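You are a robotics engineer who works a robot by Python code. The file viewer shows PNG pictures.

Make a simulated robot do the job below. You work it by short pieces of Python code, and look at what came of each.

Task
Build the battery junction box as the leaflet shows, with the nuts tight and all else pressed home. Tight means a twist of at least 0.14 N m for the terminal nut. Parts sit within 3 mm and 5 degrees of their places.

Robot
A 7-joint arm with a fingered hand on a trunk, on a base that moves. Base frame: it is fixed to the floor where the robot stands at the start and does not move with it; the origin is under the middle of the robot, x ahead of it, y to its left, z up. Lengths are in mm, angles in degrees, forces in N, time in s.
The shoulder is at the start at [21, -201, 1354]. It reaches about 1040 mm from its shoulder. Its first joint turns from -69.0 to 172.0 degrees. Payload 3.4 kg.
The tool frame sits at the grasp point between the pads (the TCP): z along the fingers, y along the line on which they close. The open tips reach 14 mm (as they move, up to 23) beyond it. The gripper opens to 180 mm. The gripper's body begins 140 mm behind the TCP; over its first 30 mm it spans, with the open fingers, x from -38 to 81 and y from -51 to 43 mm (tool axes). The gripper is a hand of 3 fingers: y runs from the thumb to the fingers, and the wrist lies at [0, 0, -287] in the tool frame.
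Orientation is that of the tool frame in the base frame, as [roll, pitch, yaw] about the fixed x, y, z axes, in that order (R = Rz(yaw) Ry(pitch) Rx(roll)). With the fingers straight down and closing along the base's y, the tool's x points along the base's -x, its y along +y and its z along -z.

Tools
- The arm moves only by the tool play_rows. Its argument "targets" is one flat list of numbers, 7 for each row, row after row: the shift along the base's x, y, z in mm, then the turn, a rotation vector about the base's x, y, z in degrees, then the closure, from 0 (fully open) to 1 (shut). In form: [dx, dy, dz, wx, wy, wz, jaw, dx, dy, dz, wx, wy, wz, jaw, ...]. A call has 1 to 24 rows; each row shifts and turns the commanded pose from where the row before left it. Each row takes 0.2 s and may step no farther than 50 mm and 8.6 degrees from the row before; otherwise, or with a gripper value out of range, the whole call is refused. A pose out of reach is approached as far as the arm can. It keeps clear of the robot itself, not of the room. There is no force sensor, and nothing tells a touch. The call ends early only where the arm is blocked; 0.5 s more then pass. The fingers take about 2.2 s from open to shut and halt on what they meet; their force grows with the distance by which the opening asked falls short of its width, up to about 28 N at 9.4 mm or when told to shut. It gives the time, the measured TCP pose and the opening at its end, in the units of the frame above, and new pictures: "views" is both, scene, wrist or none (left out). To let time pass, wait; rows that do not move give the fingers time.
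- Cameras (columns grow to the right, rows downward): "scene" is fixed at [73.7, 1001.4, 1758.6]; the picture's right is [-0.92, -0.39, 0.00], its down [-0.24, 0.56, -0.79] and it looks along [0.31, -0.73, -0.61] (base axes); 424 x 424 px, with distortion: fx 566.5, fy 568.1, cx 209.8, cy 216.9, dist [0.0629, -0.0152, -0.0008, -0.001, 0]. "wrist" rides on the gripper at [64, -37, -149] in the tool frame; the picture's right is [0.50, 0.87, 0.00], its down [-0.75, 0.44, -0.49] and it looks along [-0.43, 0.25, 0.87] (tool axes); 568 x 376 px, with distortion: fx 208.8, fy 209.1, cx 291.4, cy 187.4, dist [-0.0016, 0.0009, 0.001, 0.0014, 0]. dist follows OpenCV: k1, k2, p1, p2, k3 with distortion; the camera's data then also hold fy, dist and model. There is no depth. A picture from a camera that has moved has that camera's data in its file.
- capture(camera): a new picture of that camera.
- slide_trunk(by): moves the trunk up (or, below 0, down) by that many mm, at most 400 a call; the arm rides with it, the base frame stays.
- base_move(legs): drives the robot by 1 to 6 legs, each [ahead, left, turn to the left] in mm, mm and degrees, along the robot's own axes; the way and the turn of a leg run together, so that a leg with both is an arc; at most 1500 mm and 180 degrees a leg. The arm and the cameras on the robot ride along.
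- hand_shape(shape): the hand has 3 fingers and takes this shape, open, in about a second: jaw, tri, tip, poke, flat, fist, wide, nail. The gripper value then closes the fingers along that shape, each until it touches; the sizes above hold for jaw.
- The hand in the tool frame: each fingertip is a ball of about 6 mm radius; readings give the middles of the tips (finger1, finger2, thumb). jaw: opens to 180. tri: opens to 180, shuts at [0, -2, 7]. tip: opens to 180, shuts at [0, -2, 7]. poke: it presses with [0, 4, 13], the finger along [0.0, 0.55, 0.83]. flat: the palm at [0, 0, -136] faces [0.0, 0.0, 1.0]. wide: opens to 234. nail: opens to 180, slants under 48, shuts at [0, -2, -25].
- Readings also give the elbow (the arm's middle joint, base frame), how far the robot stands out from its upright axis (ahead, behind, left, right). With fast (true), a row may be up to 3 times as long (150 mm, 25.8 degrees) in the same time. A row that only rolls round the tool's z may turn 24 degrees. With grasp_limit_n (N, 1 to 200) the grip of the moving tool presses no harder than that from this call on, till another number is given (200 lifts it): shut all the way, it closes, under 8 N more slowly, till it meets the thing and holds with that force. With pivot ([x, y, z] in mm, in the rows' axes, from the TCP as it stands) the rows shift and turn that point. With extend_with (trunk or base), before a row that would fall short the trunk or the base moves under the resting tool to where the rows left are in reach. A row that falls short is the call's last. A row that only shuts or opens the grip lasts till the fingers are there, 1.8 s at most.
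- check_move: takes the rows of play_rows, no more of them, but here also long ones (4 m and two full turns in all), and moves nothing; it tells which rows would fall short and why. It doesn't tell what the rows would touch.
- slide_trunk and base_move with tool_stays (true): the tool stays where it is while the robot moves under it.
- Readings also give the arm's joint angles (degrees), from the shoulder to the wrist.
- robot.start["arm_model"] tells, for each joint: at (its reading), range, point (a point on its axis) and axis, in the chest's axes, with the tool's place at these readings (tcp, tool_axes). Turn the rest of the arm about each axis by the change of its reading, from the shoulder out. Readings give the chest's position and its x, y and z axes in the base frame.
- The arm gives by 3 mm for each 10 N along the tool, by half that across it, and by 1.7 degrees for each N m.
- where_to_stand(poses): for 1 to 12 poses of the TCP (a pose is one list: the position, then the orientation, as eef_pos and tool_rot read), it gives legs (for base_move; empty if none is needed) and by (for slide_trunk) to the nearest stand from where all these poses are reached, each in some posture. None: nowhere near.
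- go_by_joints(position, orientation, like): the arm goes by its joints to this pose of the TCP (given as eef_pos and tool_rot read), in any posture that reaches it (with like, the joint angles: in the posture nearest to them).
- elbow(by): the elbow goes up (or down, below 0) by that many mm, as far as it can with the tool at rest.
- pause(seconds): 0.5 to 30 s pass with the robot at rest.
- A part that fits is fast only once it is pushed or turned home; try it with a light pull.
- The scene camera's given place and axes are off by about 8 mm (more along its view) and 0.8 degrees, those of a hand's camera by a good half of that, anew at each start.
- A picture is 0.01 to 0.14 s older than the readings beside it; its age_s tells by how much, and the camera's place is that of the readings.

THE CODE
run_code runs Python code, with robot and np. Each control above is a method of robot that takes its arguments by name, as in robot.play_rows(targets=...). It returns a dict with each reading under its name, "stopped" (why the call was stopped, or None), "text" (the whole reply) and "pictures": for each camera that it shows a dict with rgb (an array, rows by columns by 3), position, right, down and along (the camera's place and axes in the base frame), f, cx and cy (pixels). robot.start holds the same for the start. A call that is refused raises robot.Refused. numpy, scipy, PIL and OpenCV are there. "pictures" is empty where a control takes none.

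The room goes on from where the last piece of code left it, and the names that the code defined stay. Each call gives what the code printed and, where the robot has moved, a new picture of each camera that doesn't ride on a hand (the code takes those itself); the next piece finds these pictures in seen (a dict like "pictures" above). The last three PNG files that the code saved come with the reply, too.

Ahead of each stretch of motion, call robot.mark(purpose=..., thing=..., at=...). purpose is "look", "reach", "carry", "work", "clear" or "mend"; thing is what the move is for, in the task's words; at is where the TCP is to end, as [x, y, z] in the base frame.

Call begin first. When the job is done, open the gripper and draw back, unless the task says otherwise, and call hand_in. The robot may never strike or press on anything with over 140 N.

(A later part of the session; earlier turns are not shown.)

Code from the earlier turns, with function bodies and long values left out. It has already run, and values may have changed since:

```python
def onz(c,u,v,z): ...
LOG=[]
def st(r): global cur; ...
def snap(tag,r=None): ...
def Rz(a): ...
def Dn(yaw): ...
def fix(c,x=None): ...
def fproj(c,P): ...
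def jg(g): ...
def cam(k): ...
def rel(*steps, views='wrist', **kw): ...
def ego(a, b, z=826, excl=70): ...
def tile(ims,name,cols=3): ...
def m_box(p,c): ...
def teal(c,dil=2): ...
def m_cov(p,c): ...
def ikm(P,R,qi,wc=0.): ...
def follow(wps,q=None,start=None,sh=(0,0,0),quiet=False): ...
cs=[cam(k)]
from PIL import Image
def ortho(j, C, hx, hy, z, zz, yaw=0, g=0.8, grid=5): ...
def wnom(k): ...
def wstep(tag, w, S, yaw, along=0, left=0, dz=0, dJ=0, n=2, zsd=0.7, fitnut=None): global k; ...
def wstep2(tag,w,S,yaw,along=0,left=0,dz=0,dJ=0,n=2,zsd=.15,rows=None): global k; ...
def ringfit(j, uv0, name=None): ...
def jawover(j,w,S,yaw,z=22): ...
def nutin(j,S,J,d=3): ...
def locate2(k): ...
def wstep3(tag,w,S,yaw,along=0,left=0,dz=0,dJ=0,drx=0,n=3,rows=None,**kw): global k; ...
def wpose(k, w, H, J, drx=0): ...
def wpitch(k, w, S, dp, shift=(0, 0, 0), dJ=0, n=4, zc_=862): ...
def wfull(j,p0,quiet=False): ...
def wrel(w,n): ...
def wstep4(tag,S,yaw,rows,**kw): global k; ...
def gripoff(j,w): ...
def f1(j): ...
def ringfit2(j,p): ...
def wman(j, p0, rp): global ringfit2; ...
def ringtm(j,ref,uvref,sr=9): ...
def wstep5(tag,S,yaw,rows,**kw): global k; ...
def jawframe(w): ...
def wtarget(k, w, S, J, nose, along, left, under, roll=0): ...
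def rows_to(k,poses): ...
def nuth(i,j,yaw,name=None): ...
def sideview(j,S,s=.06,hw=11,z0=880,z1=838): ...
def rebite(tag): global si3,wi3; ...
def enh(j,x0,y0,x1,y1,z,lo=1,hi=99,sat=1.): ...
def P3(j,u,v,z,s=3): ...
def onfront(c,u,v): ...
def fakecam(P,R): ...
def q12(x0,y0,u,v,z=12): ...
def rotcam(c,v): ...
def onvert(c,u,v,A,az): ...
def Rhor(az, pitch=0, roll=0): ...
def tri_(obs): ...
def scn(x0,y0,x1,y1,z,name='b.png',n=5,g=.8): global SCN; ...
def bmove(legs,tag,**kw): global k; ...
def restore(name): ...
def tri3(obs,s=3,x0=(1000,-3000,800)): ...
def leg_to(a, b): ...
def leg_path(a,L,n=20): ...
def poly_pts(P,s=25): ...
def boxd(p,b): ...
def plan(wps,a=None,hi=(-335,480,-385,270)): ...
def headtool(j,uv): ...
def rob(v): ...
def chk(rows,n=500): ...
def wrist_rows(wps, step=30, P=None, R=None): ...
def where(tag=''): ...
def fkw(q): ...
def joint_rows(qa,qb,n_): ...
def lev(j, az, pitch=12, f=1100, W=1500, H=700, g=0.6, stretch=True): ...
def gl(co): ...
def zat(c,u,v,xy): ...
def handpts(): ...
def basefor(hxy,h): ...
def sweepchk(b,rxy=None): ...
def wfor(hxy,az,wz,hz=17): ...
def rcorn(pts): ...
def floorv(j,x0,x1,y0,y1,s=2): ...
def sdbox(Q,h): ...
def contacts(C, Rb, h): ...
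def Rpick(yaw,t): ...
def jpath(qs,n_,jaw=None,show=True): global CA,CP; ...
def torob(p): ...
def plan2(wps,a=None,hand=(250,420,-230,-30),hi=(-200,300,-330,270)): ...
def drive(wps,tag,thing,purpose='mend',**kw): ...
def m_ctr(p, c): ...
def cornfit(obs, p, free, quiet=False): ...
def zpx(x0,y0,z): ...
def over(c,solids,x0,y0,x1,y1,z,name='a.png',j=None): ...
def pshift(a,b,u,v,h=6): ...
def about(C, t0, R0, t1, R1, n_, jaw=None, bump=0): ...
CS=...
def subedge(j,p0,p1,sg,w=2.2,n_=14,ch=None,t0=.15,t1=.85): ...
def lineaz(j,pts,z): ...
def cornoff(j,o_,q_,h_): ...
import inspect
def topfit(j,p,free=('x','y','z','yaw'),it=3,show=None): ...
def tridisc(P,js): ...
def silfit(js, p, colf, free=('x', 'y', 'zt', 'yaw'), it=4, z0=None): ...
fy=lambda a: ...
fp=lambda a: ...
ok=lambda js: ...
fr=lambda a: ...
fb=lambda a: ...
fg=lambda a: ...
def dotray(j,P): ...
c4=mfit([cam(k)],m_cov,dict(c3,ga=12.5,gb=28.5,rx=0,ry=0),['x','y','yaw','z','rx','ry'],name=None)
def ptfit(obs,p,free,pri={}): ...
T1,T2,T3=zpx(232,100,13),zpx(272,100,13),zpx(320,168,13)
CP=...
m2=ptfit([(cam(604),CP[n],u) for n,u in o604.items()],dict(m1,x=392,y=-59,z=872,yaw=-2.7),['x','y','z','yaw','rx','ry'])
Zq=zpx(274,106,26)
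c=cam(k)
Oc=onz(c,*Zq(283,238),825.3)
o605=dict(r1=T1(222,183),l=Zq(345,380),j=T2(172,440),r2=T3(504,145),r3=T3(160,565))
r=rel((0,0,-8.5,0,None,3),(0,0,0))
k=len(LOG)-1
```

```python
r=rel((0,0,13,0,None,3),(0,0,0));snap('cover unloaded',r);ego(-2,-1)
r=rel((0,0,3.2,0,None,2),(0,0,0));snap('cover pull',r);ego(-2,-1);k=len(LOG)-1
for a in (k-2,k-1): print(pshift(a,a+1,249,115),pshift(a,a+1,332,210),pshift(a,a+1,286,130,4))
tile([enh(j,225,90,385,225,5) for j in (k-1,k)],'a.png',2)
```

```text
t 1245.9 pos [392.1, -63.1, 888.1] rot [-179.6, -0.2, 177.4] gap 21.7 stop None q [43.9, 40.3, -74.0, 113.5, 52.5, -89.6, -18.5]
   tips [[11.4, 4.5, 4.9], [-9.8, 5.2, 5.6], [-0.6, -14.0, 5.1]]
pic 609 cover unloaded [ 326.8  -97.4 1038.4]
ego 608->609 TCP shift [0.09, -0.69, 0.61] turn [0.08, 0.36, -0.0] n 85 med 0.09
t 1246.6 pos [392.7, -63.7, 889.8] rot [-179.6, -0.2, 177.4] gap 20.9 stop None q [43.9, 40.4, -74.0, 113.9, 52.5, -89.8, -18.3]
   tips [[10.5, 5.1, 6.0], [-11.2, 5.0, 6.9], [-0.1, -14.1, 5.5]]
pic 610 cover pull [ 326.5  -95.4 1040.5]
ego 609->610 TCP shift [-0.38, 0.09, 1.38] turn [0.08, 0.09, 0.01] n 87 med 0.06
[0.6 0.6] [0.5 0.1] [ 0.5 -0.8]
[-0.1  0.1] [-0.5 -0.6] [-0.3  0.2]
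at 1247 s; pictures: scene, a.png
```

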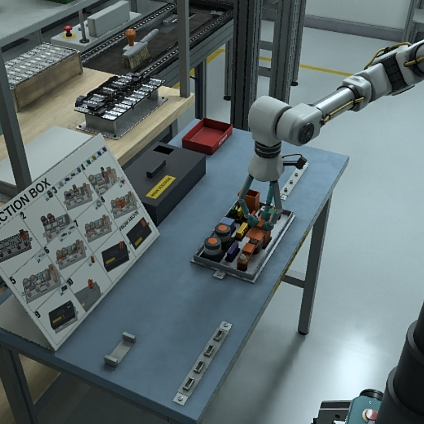

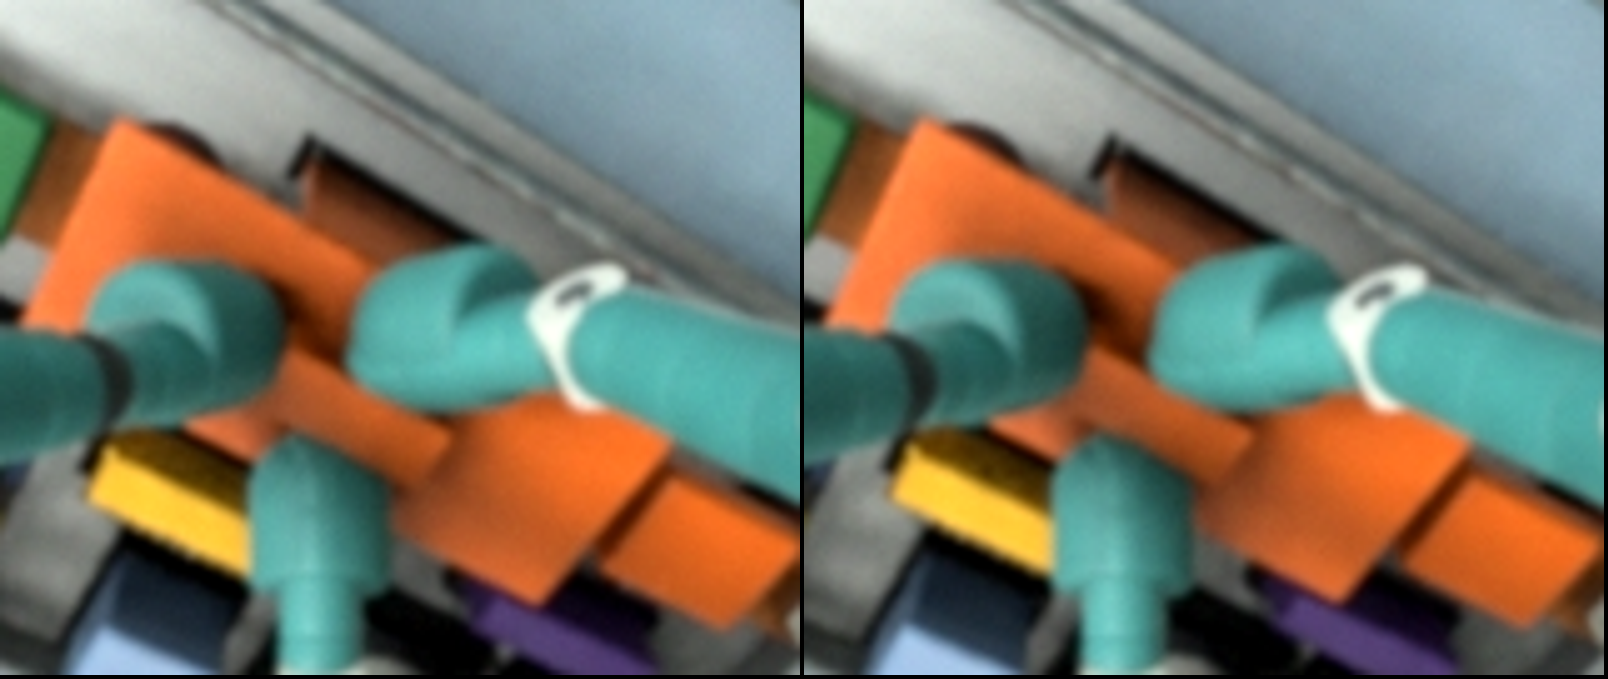

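```python
r=rel((0,0,2.0,0,None,1),(0,0,0));snap('cover pull 2',r);ego(-2,-1);k=len(LOG)-1
for a in (k-1,): print(pshift(a,a+1,249,115),pshift(a,a+1,332,210),pshift(a,a+1,286,130,4))
tile([enh(j,225,90,385,225,5) for j in (k-1,k)],'a.png',2)
```

```text
t 1247.2 pos [391.3, -63.7, 891.1] rot [-179.6, 0.0, 177.5] gap 20.1 stop None q [44.0, 40.5, -73.9, 114.1, 52.6, -90.0, -18.3]
   tips [[11.0, 4.1, 5.8], [-10.1, 5.1, 6.3], [-0.1, -14.1, 5.5]]
pic 611 cover pull 2 [ 327.4  -96.9 1040.7]
ego 610->611 TCP shift [0.27, -0.71, 1.87] turn [0.08, -0.01, 0.05] n 80 med 0.09
[ 0.9 -0.3] [ 0.4 -1. ] [ 1.2 -0.9]
at 1247 s; pictures: scene, a.png
```

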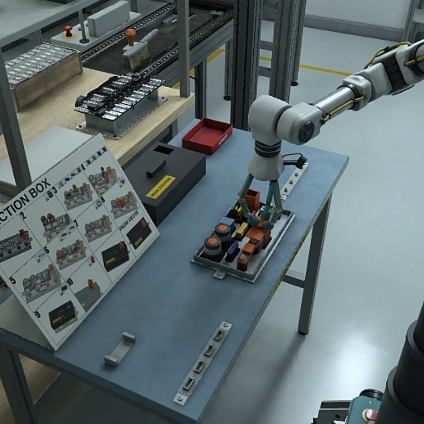

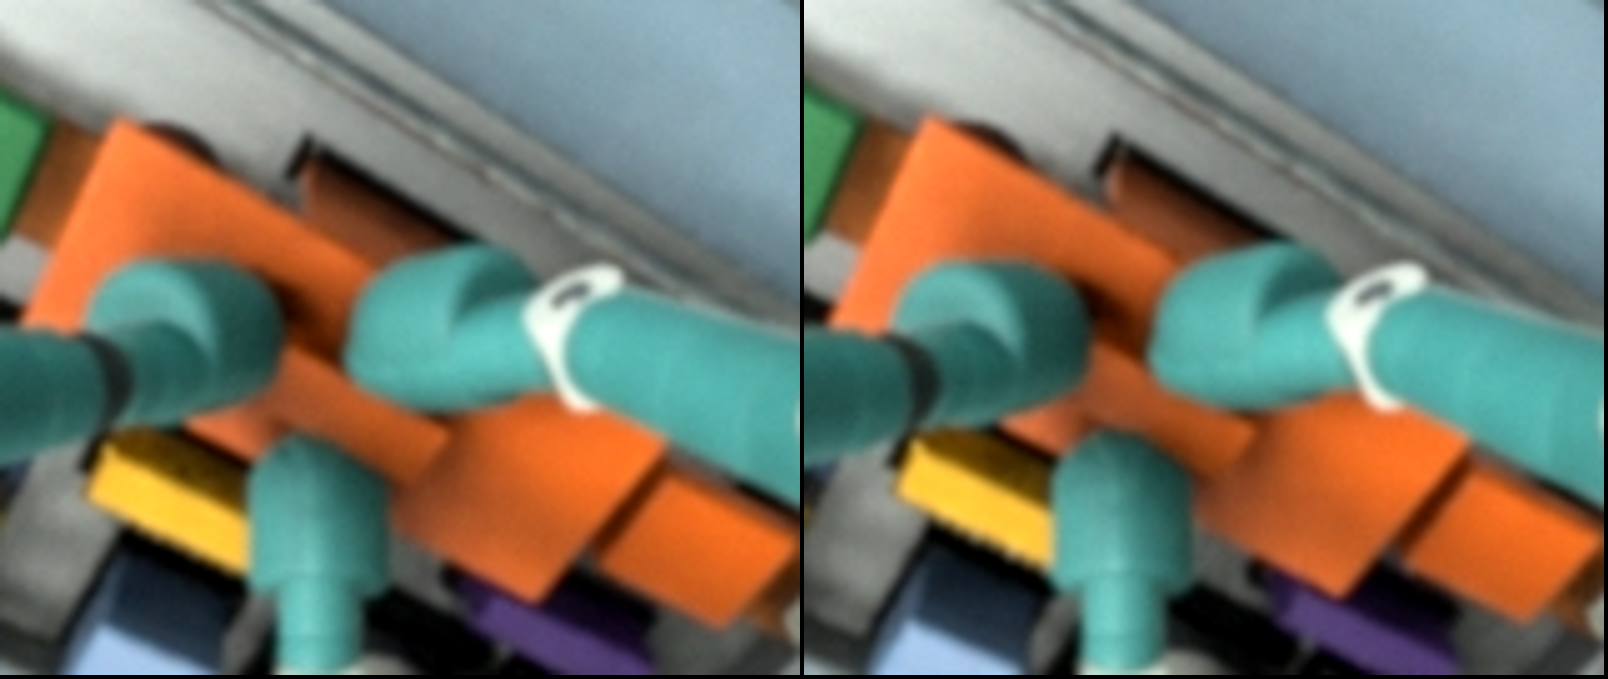

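```python
best=[]
for j in ok(range(0,len(LOG))):
    c=cam(j);P=np.array([739.4,-155.6,895]);d=np.linalg.norm(P-c['position'])
    if (P-c['position'])@c['along']<50: continue
    uv=fproj(c,P)[0]
    if 30<uv[0]<538 and 30<uv[1]<346 and d<520 and c['position'][2]>930:
        u,v=uv.astype(int);t=float(teal(LOG[j],1)[max(0,v-20):v+20,max(0,u-20):u+20].mean())
        if t<.1: best.append((int(d),j,(c['position']-P).round().tolist()))
for b in sorted(best)[:25]: print(b)
enh(4,0,0,568,376,3).save('a.png')
```

```text
(218, 248, [-189.0, -70.0, 84.0])
(219, 249, [-189.0, -71.0, 84.0])
(227, 247, [-194.0, -65.0, 99.0])
(251, 204, [-211.0, 108.0, 85.0])
(251, 205, [-211.0, 108.0, 85.0])
(263, 203, [-213.0, 105.0, 115.0])
(263, 280, [-186.0, -143.0, 120.0])
(266, 206, [-214.0, 105.0, 119.0])
(306, 603, [-149.0, -233.0, 132.0])
(308, 602, [-149.0, -234.0, 134.0])
(324, 601, [-155.0, -232.0, 167.0])
(339, 559, [-316.0, 59.0, 109.0])
(340, 549, [-317.0, 59.0, 111.0])
(340, 552, [-317.0, 59.0, 110.0])
(340, 572, [-317.0, 50.0, 115.0])
(340, 599, [-316.0, 58.0, 111.0])
(340, 600, [-316.0, 59.0, 112.0])
(341, 554, [-317.0, 59.0, 112.0])
(342, 578, [-319.0, 52.0, 115.0])
(343, 548, [-318.0, 59.0, 117.0])
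(343, 594, [-314.0, 61.0, 127.0])
(343, 596, [-315.0, 61.0, 123.0])
(344, 553, [-317.0, 59.0, 121.0])
(344, 595, [-315.0, 61.0, 125.0])
(346, 571, [-316.0, 59.0, 130.0])
at 1247 s; pictures: a.png
```

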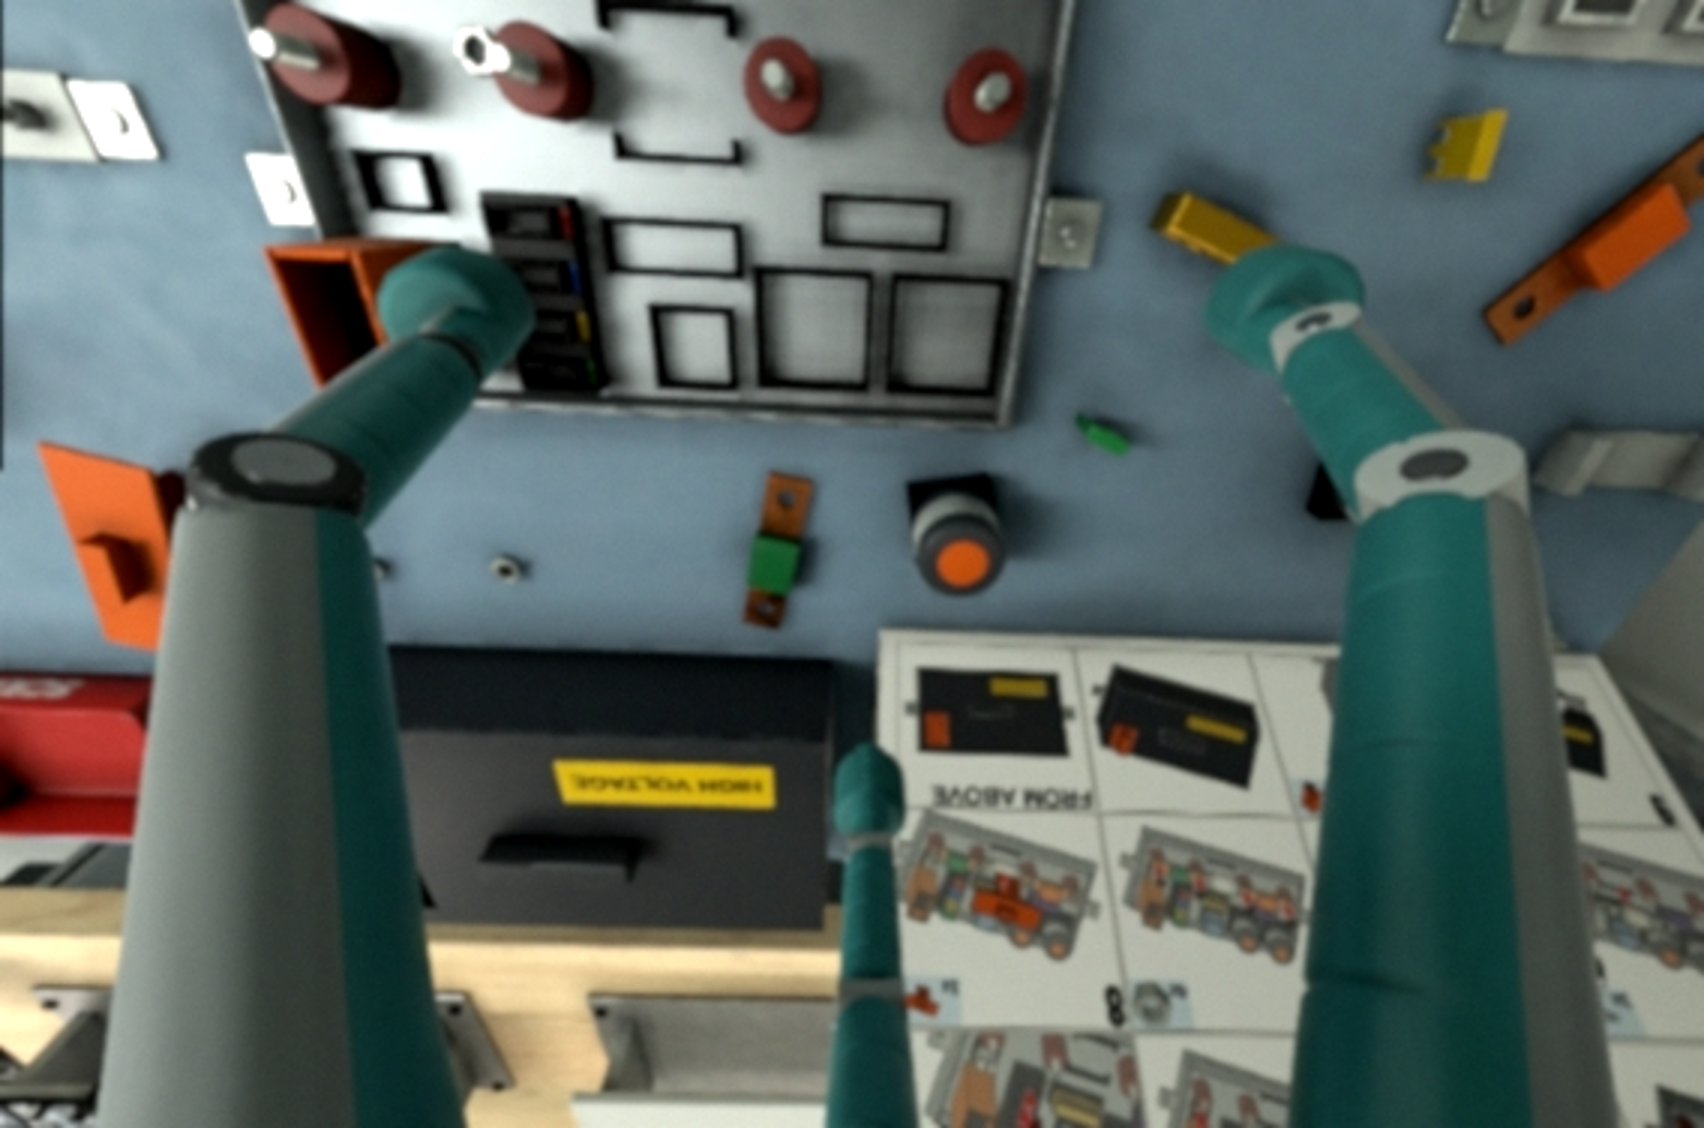

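```python
def gam(j,x0,y0,x1,y1,z,g=.55):
    c=cam(j) if isinstance(j,(int,str)) else j;a=c['rgb'][y0:y1,x0:x1].astype('f4');h=np.percentile(a,97)
    return Image.fromarray((np.clip(a/h,0,1)**g*255).astype('u1')).resize(((x1-x0)*z,(y1-y0)*z),Image.BICUBIC)
tile([gam(j,0,0,568,376,1).resize((908,601),Image.BICUBIC) for j in (248,204,280,601,3,5)],'a.png',2)
tile([ortho(j,(739.4,-155.6),100,160,3,887.1,yaw=-3.06,g=.5,grid=10) for j in (1,280,36)],'b.png',3)
```

```text
at 1247 s; pictures: a.png, b.png
```

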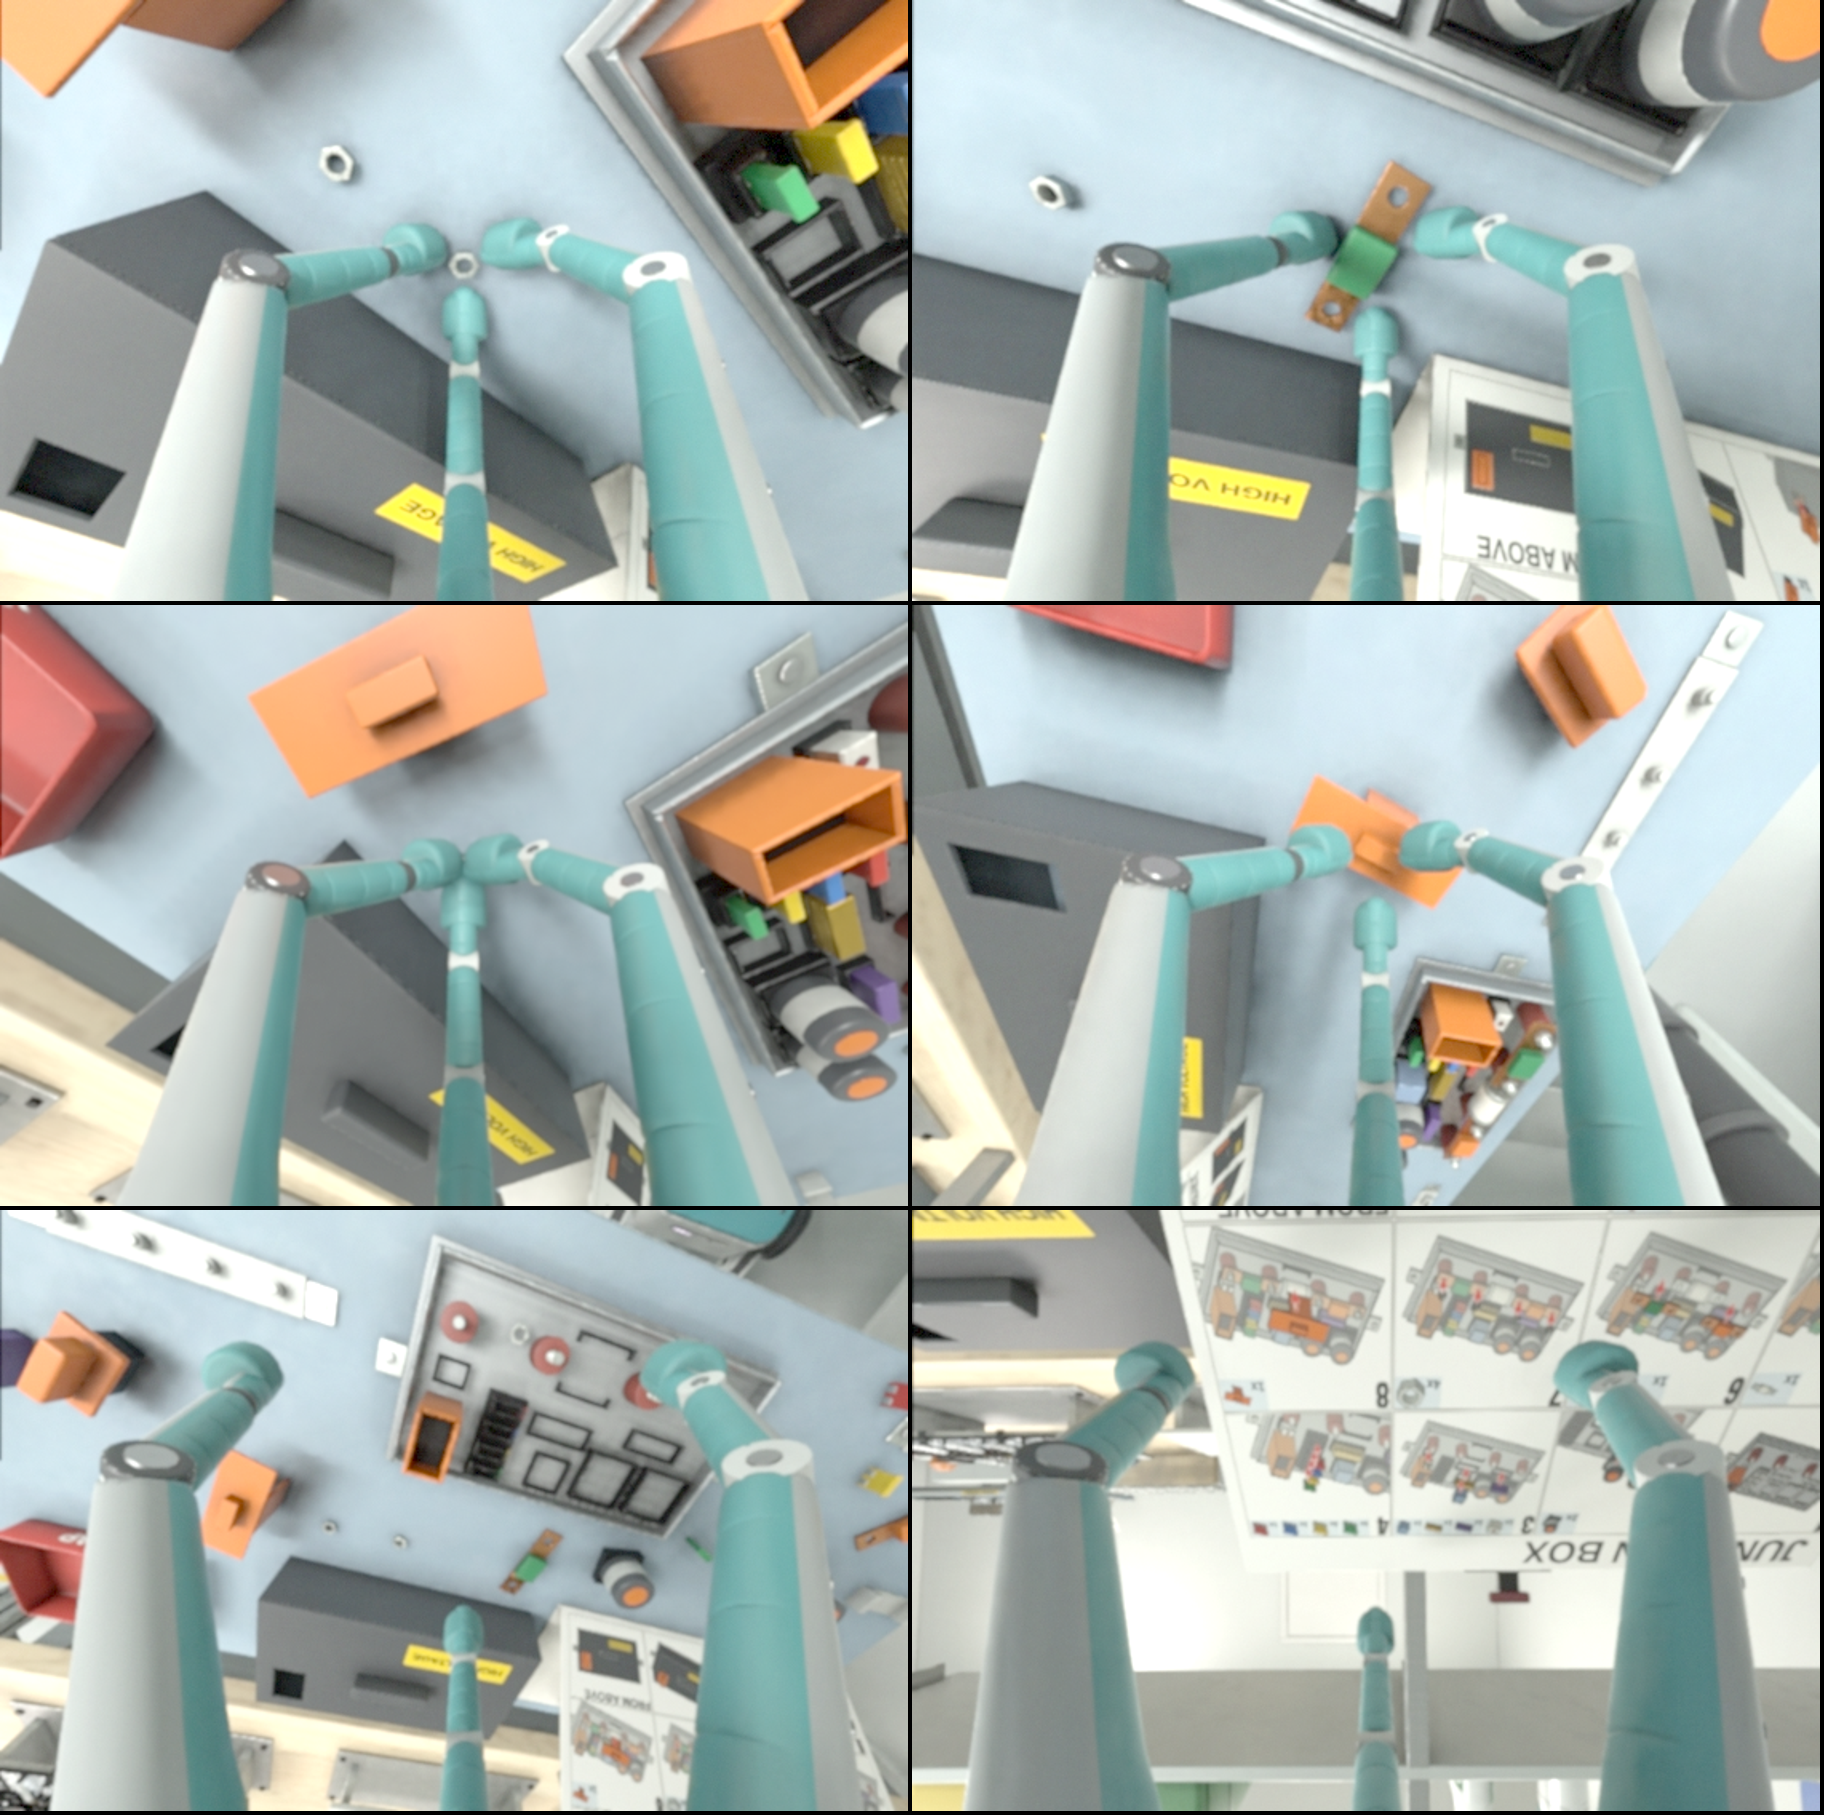

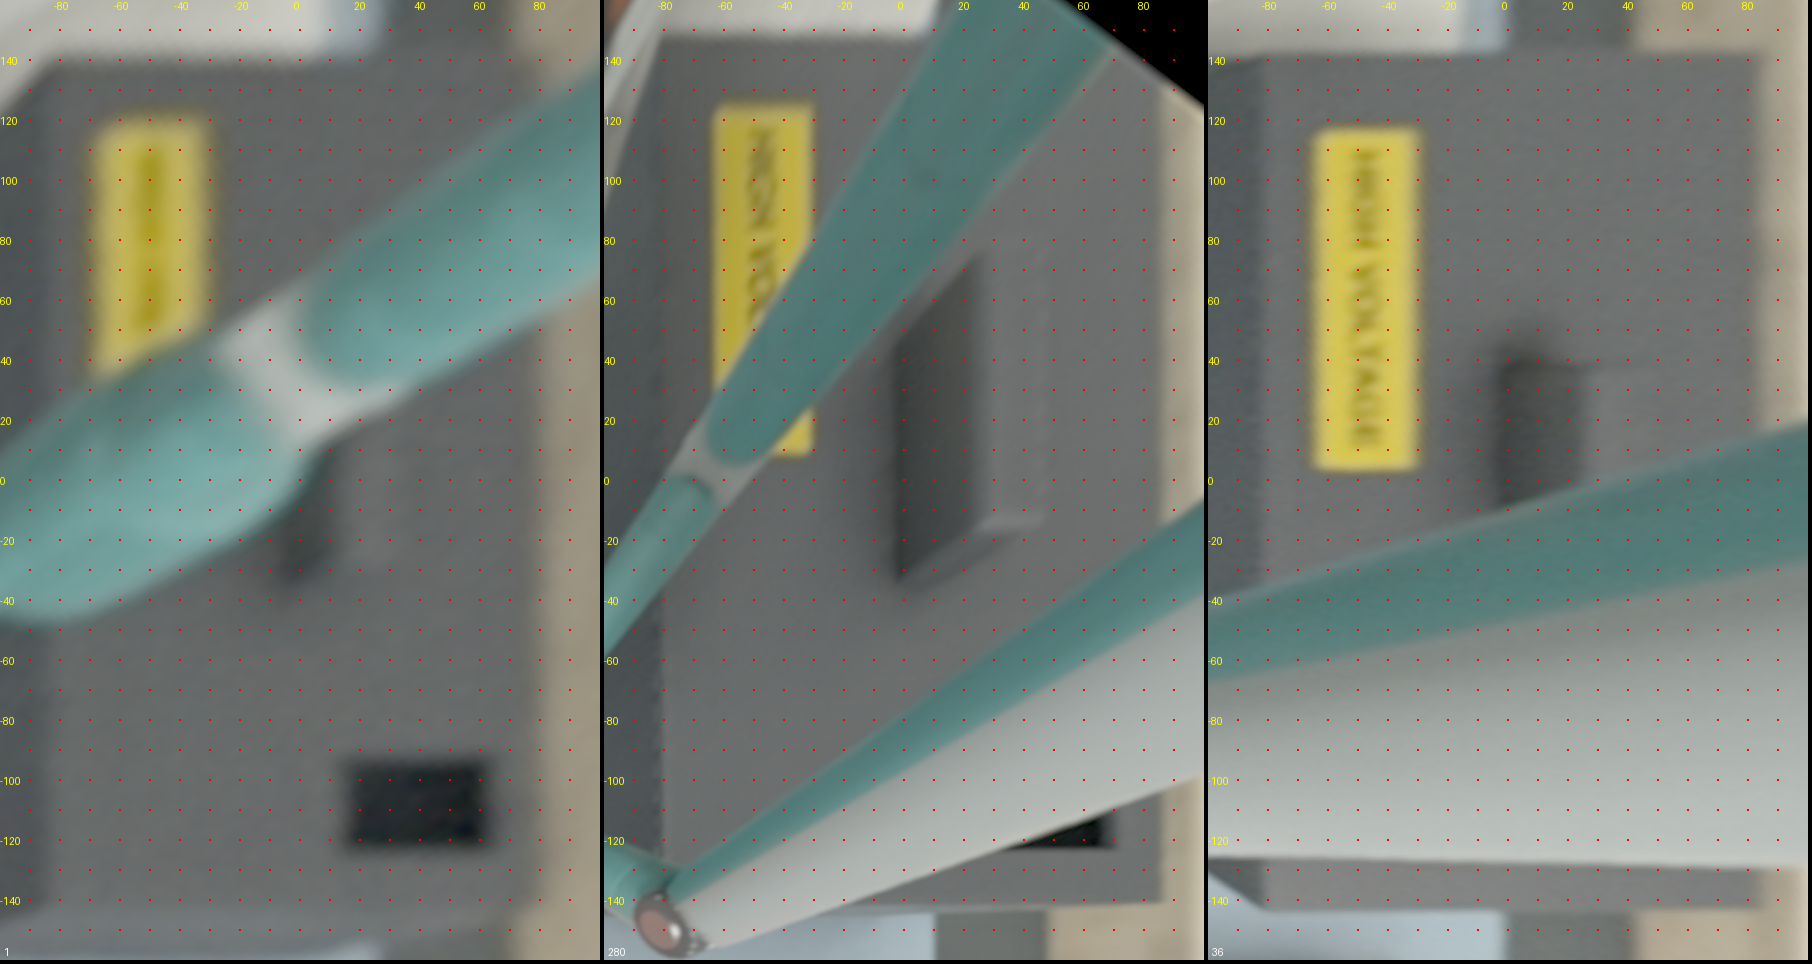

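```python
PC0=np.array([434.5,-60.,0])
cand={}
for sx in (-1,1):
  for sy in (-1,1):
    P=PC0+Rz(-2.7)@[sx*80,sy*140,0]+[0,0,835];L=[]
    for j in ok(range(0,len(LOG))):
        c=cam(j);d=np.linalg.norm(P-c['position'])
        if (P-c['position'])@c['along']<50 or d>300: continue
        uv=fproj(c,P)[0]
        if 30<uv[0]<538 and 25<uv[1]<346:
            u,v=uv.astype(int)
            if teal(LOG[j],1)[max(0,v-22):v+22,max(0,u-22):u+22].mean()<.02: L.append((int(np.linalg.norm((P-c['position'])[:2])),j,(c['position']-P).round().astype(int).tolist()))
    cand[sx,sy]=sorted(L);print(sx,sy,len(L),cand[sx,sy][:5])
ims=[]
for key,L in cand.items():
    P=PC0+Rz(-2.7)@[key[0]*80,key[1]*140,0];j=L[0][1]
    ims+=[ortho(j,P,22,22,10,841,yaw=-2.7),ortho(j,P,22,22,10,825.3,yaw=-2.7)]
tile(ims,'a.png',4)
for j in (20,21,42,43): print(j,LOG[j]['tips'].tolist())
```

```text
-1 -1 143 [(9, 84, [9, 4, 181]), (12, 81, [12, 4, 186]), (13, 83, [13, 3, 168]), (14, 96, [14, -3, 168]), (15, 95, [7, 14, 176])]
-1 1 186 [(6, 329, [2, -7, 161]), (7, 305, [-2, 8, 182]), (9, 342, [9, -4, 163]), (9, 345, [10, 2, 168]), (11, 346, [12, -1, 150])]
1 -1 135 [(7, 255, [-7, -3, 176]), (8, 253, [-8, -1, 146]), (8, 254, [-8, -1, 147]), (11, 251, [9, -7, 168]), (12, 252, [-3, -13, 155])]
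1 1 122 [(20, 111, [2, -21, 154]), (22, 110, [5, -22, 168]), (27, 314, [-27, -6, 159]), (30, 312, [-29, -9, 161]), (45, 310, [-40, -23, 151])]
20 [[6.6, 6.5, 5.7], [-4.7, 7.0, 4.7], [0.4, -15.1, 6.8]]
21 [[4.3, 3.5, 5.2], [-2.8, 5.4, 5.1], [0.0, -15.7, 6.2]]
42 [[7.0, 5.7, 7.7], [-5.3, 7.1, 5.4], [-0.9, -13.7, 7.9]]
43 [[2.7, 4.7, 6.2], [-3.0, 5.3, 5.1], [0.2, -13.3, 6.9]]
at 1247 s; pictures: a.png
```

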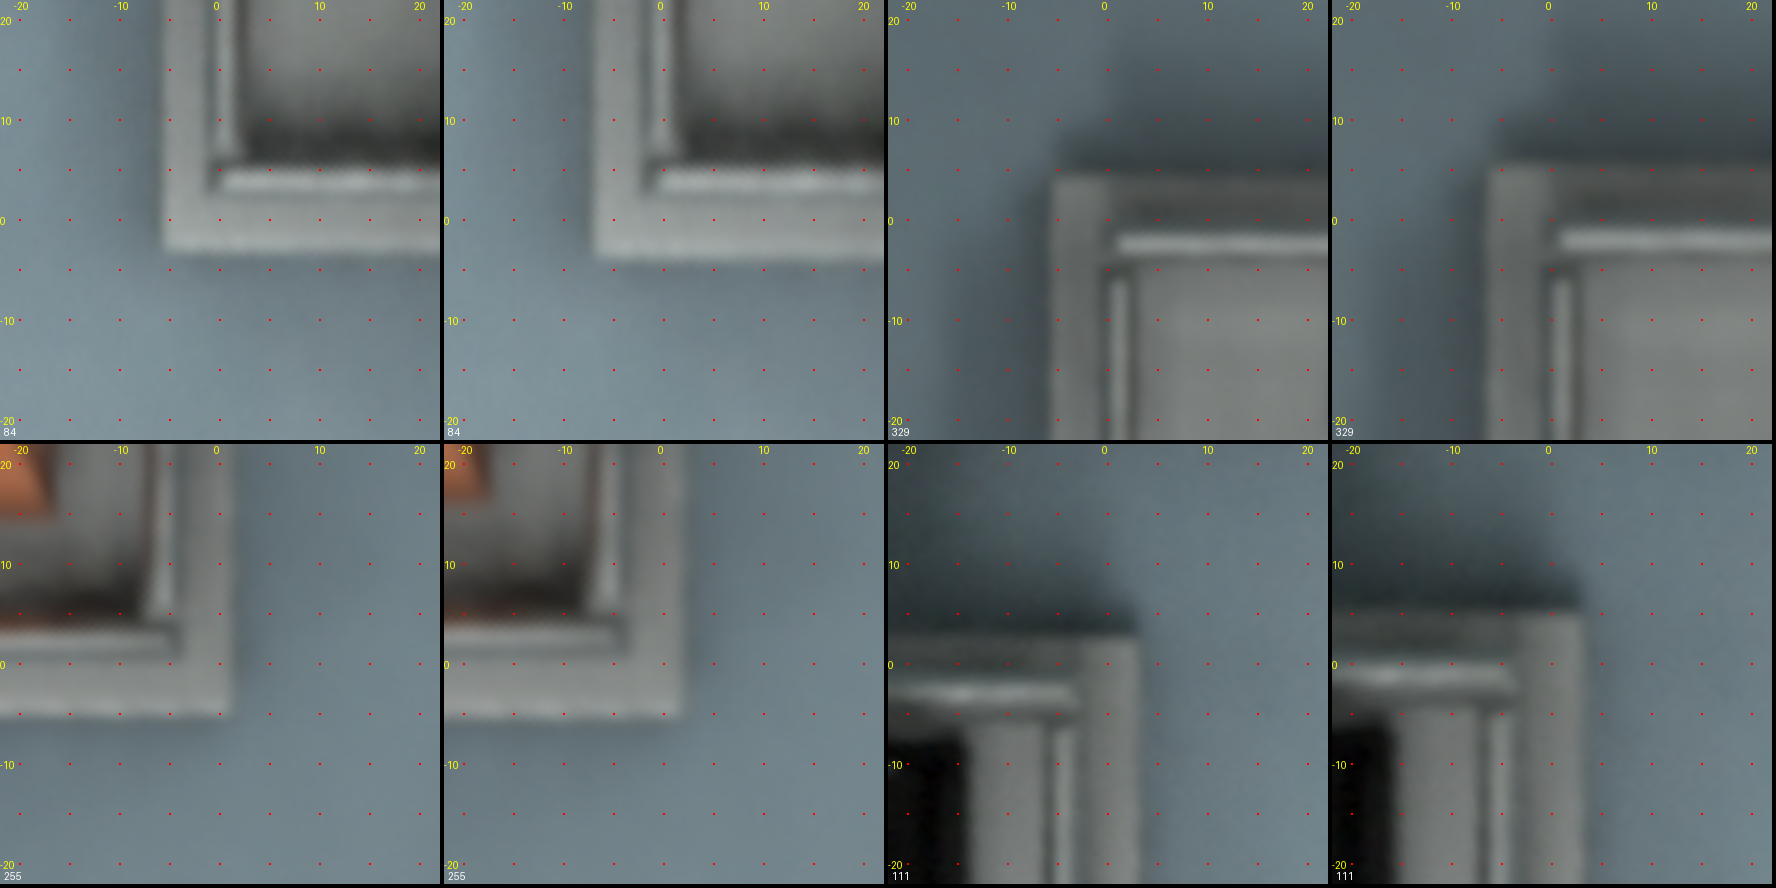

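```python
PLC=np.array([432.4,-59.4]);PLY=-2.85
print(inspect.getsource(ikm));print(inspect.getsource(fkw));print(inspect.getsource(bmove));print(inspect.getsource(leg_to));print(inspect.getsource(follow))
for yw in (-93,87):
    w=robot.where_to_stand(poses=[[742,-155,900,180,0,yw],[742,-155,990,180,0,yw],[434,-59,905,180,0,yw],[434,-59,990,180,0,yw],[484,-428,870,180,0,yw]]);print(w['text'][:300])
cs=cam('S');print(onz(cs,303,332,0),onz(cs,36,423,300))
```

```text
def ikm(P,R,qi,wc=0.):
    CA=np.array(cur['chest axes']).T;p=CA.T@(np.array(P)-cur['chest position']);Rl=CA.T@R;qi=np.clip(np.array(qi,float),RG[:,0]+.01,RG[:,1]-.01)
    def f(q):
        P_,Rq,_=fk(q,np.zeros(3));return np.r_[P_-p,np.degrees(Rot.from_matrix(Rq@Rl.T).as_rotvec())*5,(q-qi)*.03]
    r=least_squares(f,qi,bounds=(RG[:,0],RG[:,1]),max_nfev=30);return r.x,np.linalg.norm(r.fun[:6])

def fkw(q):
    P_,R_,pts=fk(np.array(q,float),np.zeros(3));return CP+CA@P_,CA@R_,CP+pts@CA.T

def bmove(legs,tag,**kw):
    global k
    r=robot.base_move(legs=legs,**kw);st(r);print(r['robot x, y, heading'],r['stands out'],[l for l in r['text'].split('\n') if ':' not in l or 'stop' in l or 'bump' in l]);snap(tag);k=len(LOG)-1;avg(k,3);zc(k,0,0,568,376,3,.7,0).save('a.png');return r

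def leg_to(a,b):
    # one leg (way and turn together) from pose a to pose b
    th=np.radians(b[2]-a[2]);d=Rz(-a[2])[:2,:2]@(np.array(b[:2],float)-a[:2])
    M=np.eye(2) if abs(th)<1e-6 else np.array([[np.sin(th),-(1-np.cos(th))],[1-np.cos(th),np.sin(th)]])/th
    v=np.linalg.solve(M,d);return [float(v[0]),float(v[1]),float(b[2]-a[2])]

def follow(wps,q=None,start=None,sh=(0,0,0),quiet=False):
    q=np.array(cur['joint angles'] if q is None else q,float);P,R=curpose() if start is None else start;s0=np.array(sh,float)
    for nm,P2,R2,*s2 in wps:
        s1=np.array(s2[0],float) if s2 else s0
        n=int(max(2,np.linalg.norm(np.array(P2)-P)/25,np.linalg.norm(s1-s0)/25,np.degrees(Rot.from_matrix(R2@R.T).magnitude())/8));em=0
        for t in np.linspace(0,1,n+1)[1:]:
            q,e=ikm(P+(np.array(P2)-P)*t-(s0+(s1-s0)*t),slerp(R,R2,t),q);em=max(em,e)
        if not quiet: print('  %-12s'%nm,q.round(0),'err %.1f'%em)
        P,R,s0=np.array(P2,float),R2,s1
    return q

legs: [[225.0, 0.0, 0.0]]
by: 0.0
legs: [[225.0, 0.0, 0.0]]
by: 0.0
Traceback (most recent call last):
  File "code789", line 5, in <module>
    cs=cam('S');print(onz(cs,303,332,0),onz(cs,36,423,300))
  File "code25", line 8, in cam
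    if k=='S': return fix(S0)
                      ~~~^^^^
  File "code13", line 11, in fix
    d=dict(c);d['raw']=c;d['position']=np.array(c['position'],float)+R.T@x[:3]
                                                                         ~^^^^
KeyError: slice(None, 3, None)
at 1247 s; pictures: scene
```

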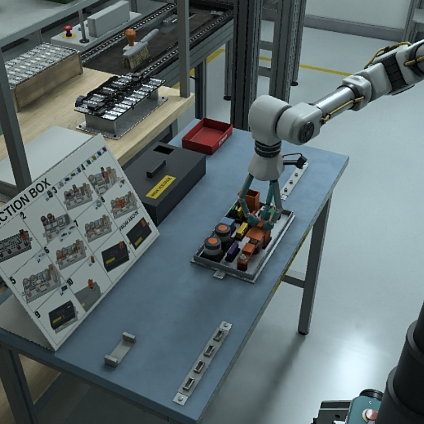

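```python
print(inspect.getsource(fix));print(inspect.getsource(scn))
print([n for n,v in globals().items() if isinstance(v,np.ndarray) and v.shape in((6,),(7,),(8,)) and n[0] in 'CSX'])
for yw in (267,87):
  for sh in ((110,0,0),(110,-60,-60),(140,-60,-60)):
    print(yw,sh)
    follow([('up',(392,-63,950),Dn(177)),('mid',(600,-110,960),Dn((177+yw)/2),sh),('lid',(742,-155,900),Dn(yw),sh),('lift',(735,-155,985),Dn(yw),sh),('over',(434,-59,985),Dn(yw),sh),('down',(434,-59,905),Dn(yw),sh)])
```

```text
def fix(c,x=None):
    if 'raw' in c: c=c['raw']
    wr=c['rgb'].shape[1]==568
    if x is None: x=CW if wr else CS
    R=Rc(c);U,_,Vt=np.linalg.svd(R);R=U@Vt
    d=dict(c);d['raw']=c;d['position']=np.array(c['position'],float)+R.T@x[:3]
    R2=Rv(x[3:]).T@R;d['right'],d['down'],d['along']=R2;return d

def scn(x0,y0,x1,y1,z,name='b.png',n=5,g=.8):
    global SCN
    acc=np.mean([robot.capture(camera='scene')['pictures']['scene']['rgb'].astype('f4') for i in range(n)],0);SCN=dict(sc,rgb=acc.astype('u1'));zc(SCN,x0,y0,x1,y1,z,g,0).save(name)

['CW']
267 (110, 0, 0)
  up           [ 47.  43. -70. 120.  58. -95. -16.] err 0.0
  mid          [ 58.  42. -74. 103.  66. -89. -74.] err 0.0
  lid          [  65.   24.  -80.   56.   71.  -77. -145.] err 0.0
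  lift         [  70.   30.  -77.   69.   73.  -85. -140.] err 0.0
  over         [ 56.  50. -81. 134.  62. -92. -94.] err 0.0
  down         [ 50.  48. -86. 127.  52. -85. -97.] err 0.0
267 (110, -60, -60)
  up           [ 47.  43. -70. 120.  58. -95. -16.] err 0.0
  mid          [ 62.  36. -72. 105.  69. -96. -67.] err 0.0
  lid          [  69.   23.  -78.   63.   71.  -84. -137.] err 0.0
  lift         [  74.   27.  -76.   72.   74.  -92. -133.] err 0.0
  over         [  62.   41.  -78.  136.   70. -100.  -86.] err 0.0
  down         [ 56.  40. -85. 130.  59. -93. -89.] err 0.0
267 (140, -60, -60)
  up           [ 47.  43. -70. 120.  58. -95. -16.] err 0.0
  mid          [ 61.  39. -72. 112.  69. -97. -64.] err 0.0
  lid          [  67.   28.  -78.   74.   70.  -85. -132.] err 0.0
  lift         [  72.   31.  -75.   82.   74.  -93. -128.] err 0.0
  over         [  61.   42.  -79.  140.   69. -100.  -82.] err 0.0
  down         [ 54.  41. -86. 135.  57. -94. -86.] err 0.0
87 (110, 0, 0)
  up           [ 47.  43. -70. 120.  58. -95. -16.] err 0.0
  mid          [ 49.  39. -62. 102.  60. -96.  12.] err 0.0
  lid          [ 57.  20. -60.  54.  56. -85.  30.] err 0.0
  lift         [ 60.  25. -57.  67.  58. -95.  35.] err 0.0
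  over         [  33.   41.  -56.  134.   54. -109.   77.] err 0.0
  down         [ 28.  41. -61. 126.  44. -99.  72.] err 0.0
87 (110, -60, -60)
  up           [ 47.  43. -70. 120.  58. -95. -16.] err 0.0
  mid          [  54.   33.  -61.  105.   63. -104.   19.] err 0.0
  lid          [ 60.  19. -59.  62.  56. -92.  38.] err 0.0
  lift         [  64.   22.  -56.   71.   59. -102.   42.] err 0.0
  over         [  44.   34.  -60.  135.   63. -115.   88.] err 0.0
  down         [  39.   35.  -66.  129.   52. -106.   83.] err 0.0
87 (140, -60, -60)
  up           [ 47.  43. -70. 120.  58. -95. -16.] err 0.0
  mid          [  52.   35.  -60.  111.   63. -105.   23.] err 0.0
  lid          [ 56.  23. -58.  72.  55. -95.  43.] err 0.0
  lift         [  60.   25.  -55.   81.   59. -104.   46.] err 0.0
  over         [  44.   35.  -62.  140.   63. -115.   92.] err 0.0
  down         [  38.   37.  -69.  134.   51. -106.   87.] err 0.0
at 1247 s; pictures: none, as the robot has not moved
```

```python
robot.mark(purpose='clear',thing='orange fuse cover',at=[400,-66,950])
r=rel((0,0,-3,0,jg(16),1),(0,0,0,0,jg(27),1),(0,0,22,0,jg(28),1),(10,-5,38,8,jg(32),1),grasp_limit_n=15)
robot.mark(purpose='reach',thing='lid',at=[742,-155,945])
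r=robot.base_move(legs=[[110,0,0]]);st(r);print(r['robot x, y, heading'],r['stands out'])
snap('over plate, cover on');k=len(LOG)-1
gam(k,0,0,568,376,3,.8).save('a.png')
try: restore('CS');print(CS)
except Exception as e: print('err',e)
```

```text
t 1249.1 pos [402.0, -67.8, 950.9] rot [-179.8, 0.1, -174.7] gap 31.7 stop None q [49.1, 42.3, -71.5, 118.4, 58.8, -94.6, -24.9]
   tips [[17.8, 10.4, 6.9], [-18.6, 11.2, 7.1], [-0.2, -21.9, 6.9]]
t 1250.7 pos [515.3, -65.2, 950.9] rot [-179.7, 0.1, -174.6] gap 31.8 stop None q [49.1, 42.2, -71.4, 118.3, 58.9, -94.6, -25.0]
   tips [[17.8, 10.4, 6.9], [-18.6, 11.2, 7.1], [-0.2, -21.9, 6.9]]
[46.8, 73.6, 0.6] [535.0, 283.0, 260.0, 519.0]
pic 612 over plate, cover on [ 453.5 -107.6 1101.2]
not found CS
{548: ((357, 425), (752, 640), (515, 975), (150, 782), (372, 262)), 572: ((388, 455), (783, 645), (548, 985), (180, 805), (367, 281)), 578: ((402, 468), (797, 655), (560, 990), (195, 825), (358, 283)), 579: ((408, 487), (803, 665), (570, 995), (205, 848), (358, 297)), 553: ((367, 430), (760, 645), (520, 980), (155, 785), (375, 280)), 582: ((403, 487), (797, 660), (575, 995), (208, 860), (340, 297)), 581: ((408, 490), (795, 660), (575, 995), (208, 860), (330, 298)), 580: ((412, 495), (803, 665), (575, 995), (205, 860), (338, 293)), 549: ((357, 425), (752, 640), (515, 975), (150, 782), (372, 262)), 576: ((400, 468), (795, 652), (562, 990), (192, 825), (352, 282))}
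at 1251 s; pictures: scene, a.png
```

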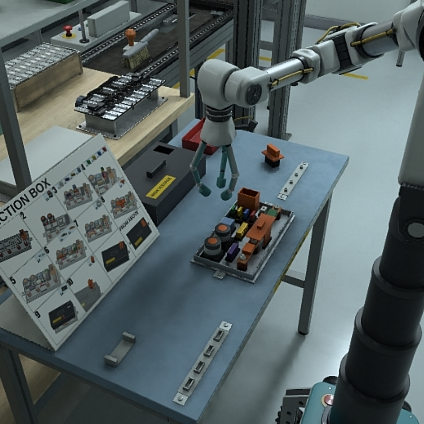

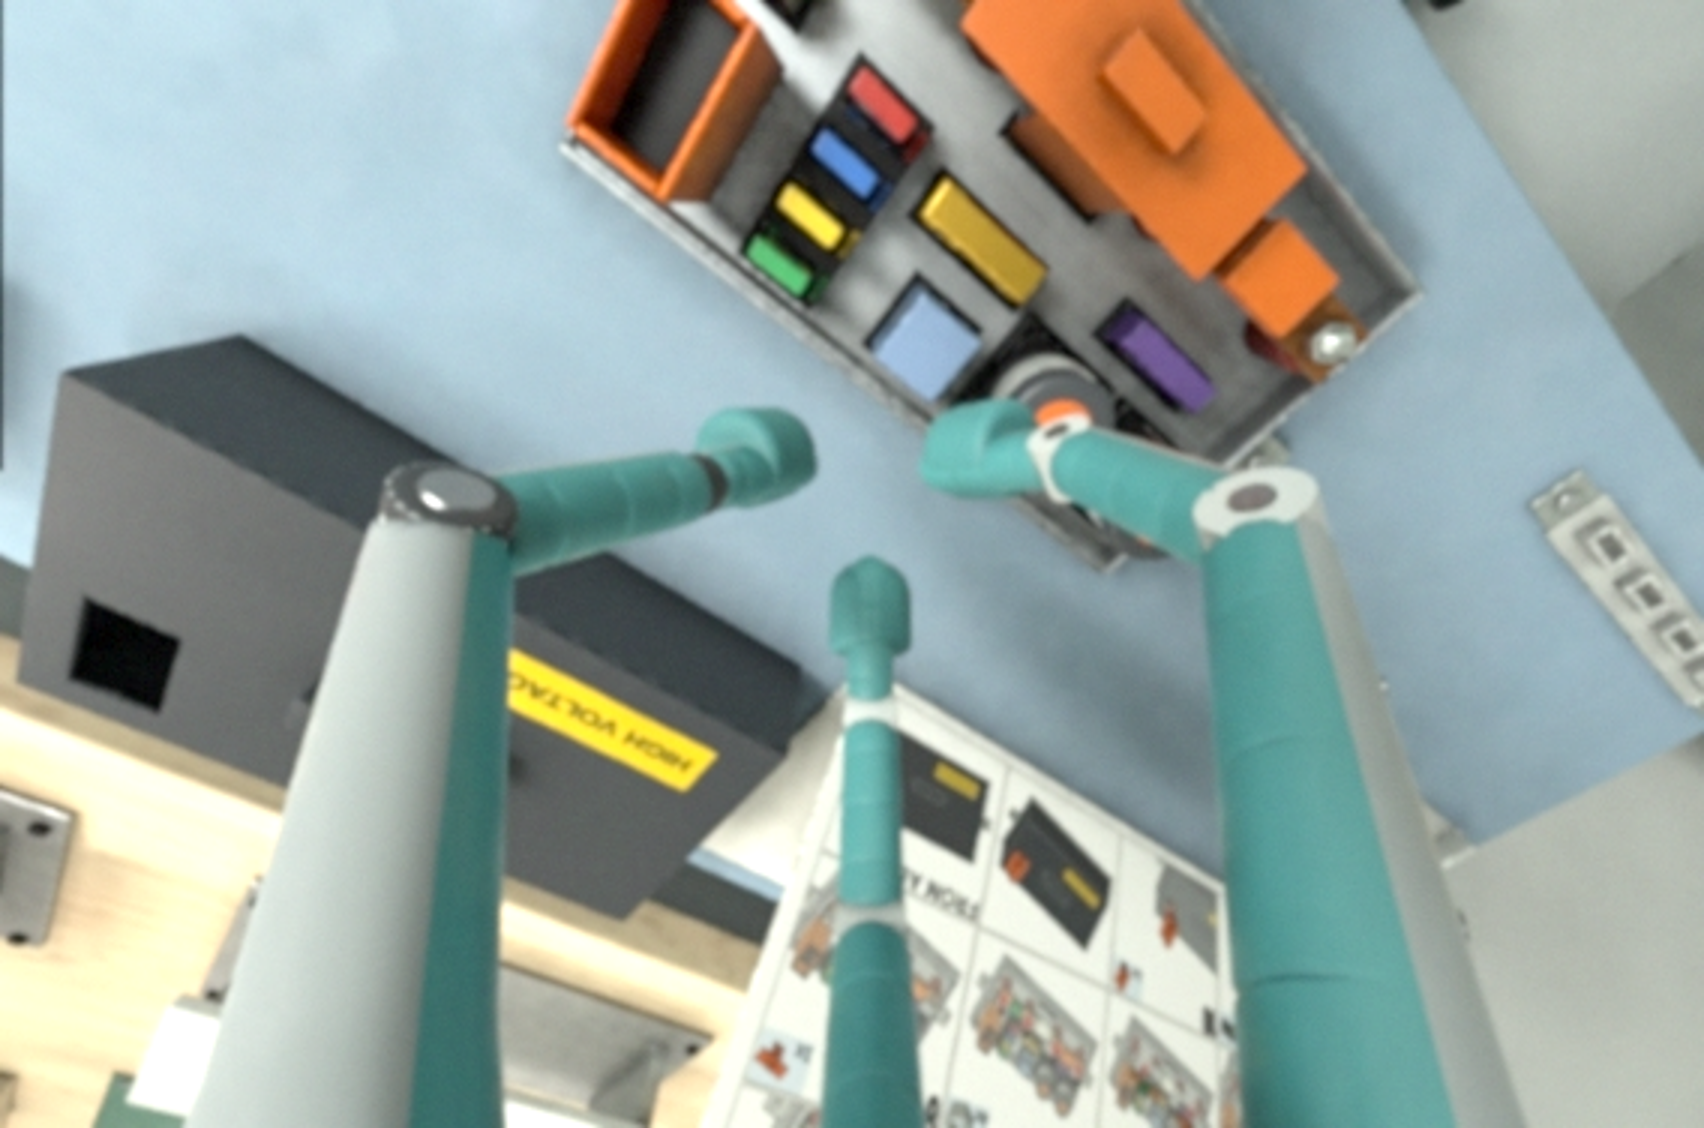

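```python
def crop_at(j,P,r=22,z=11):
    c=cam(j);uv=fproj(c,np.array(P,float))[0];x0,y0=int(uv[0])-r,int(uv[1])-r;return c,x0,y0
ims=[]
for j in (604,606,612,597,601):
    c,x0,y0=crop_at(j,(484.5,-62,857),27)
    ims.append(over(c,[(m_box(dict(x=484.6,y=-62,z=825.3,yaw=-2.8,a=28,b=28,h=32),c),'red')],x0,y0,x0+54,y0+54,11,None))
tile(ims,'a.png',3)
c=cam(612);cf=dict(c4,x=392.2,y=-58,z=825.3,yaw=-2.85,rx=0,ry=0,a=40.5,b=103.8,h=47.9,w=37.5,l=40.5)
over(c,[(m_cov(cf,c),'yellow')],310,0,450,110,10,'b.png')
```

```text
at 1251 s; pictures: a.png, b.png
```

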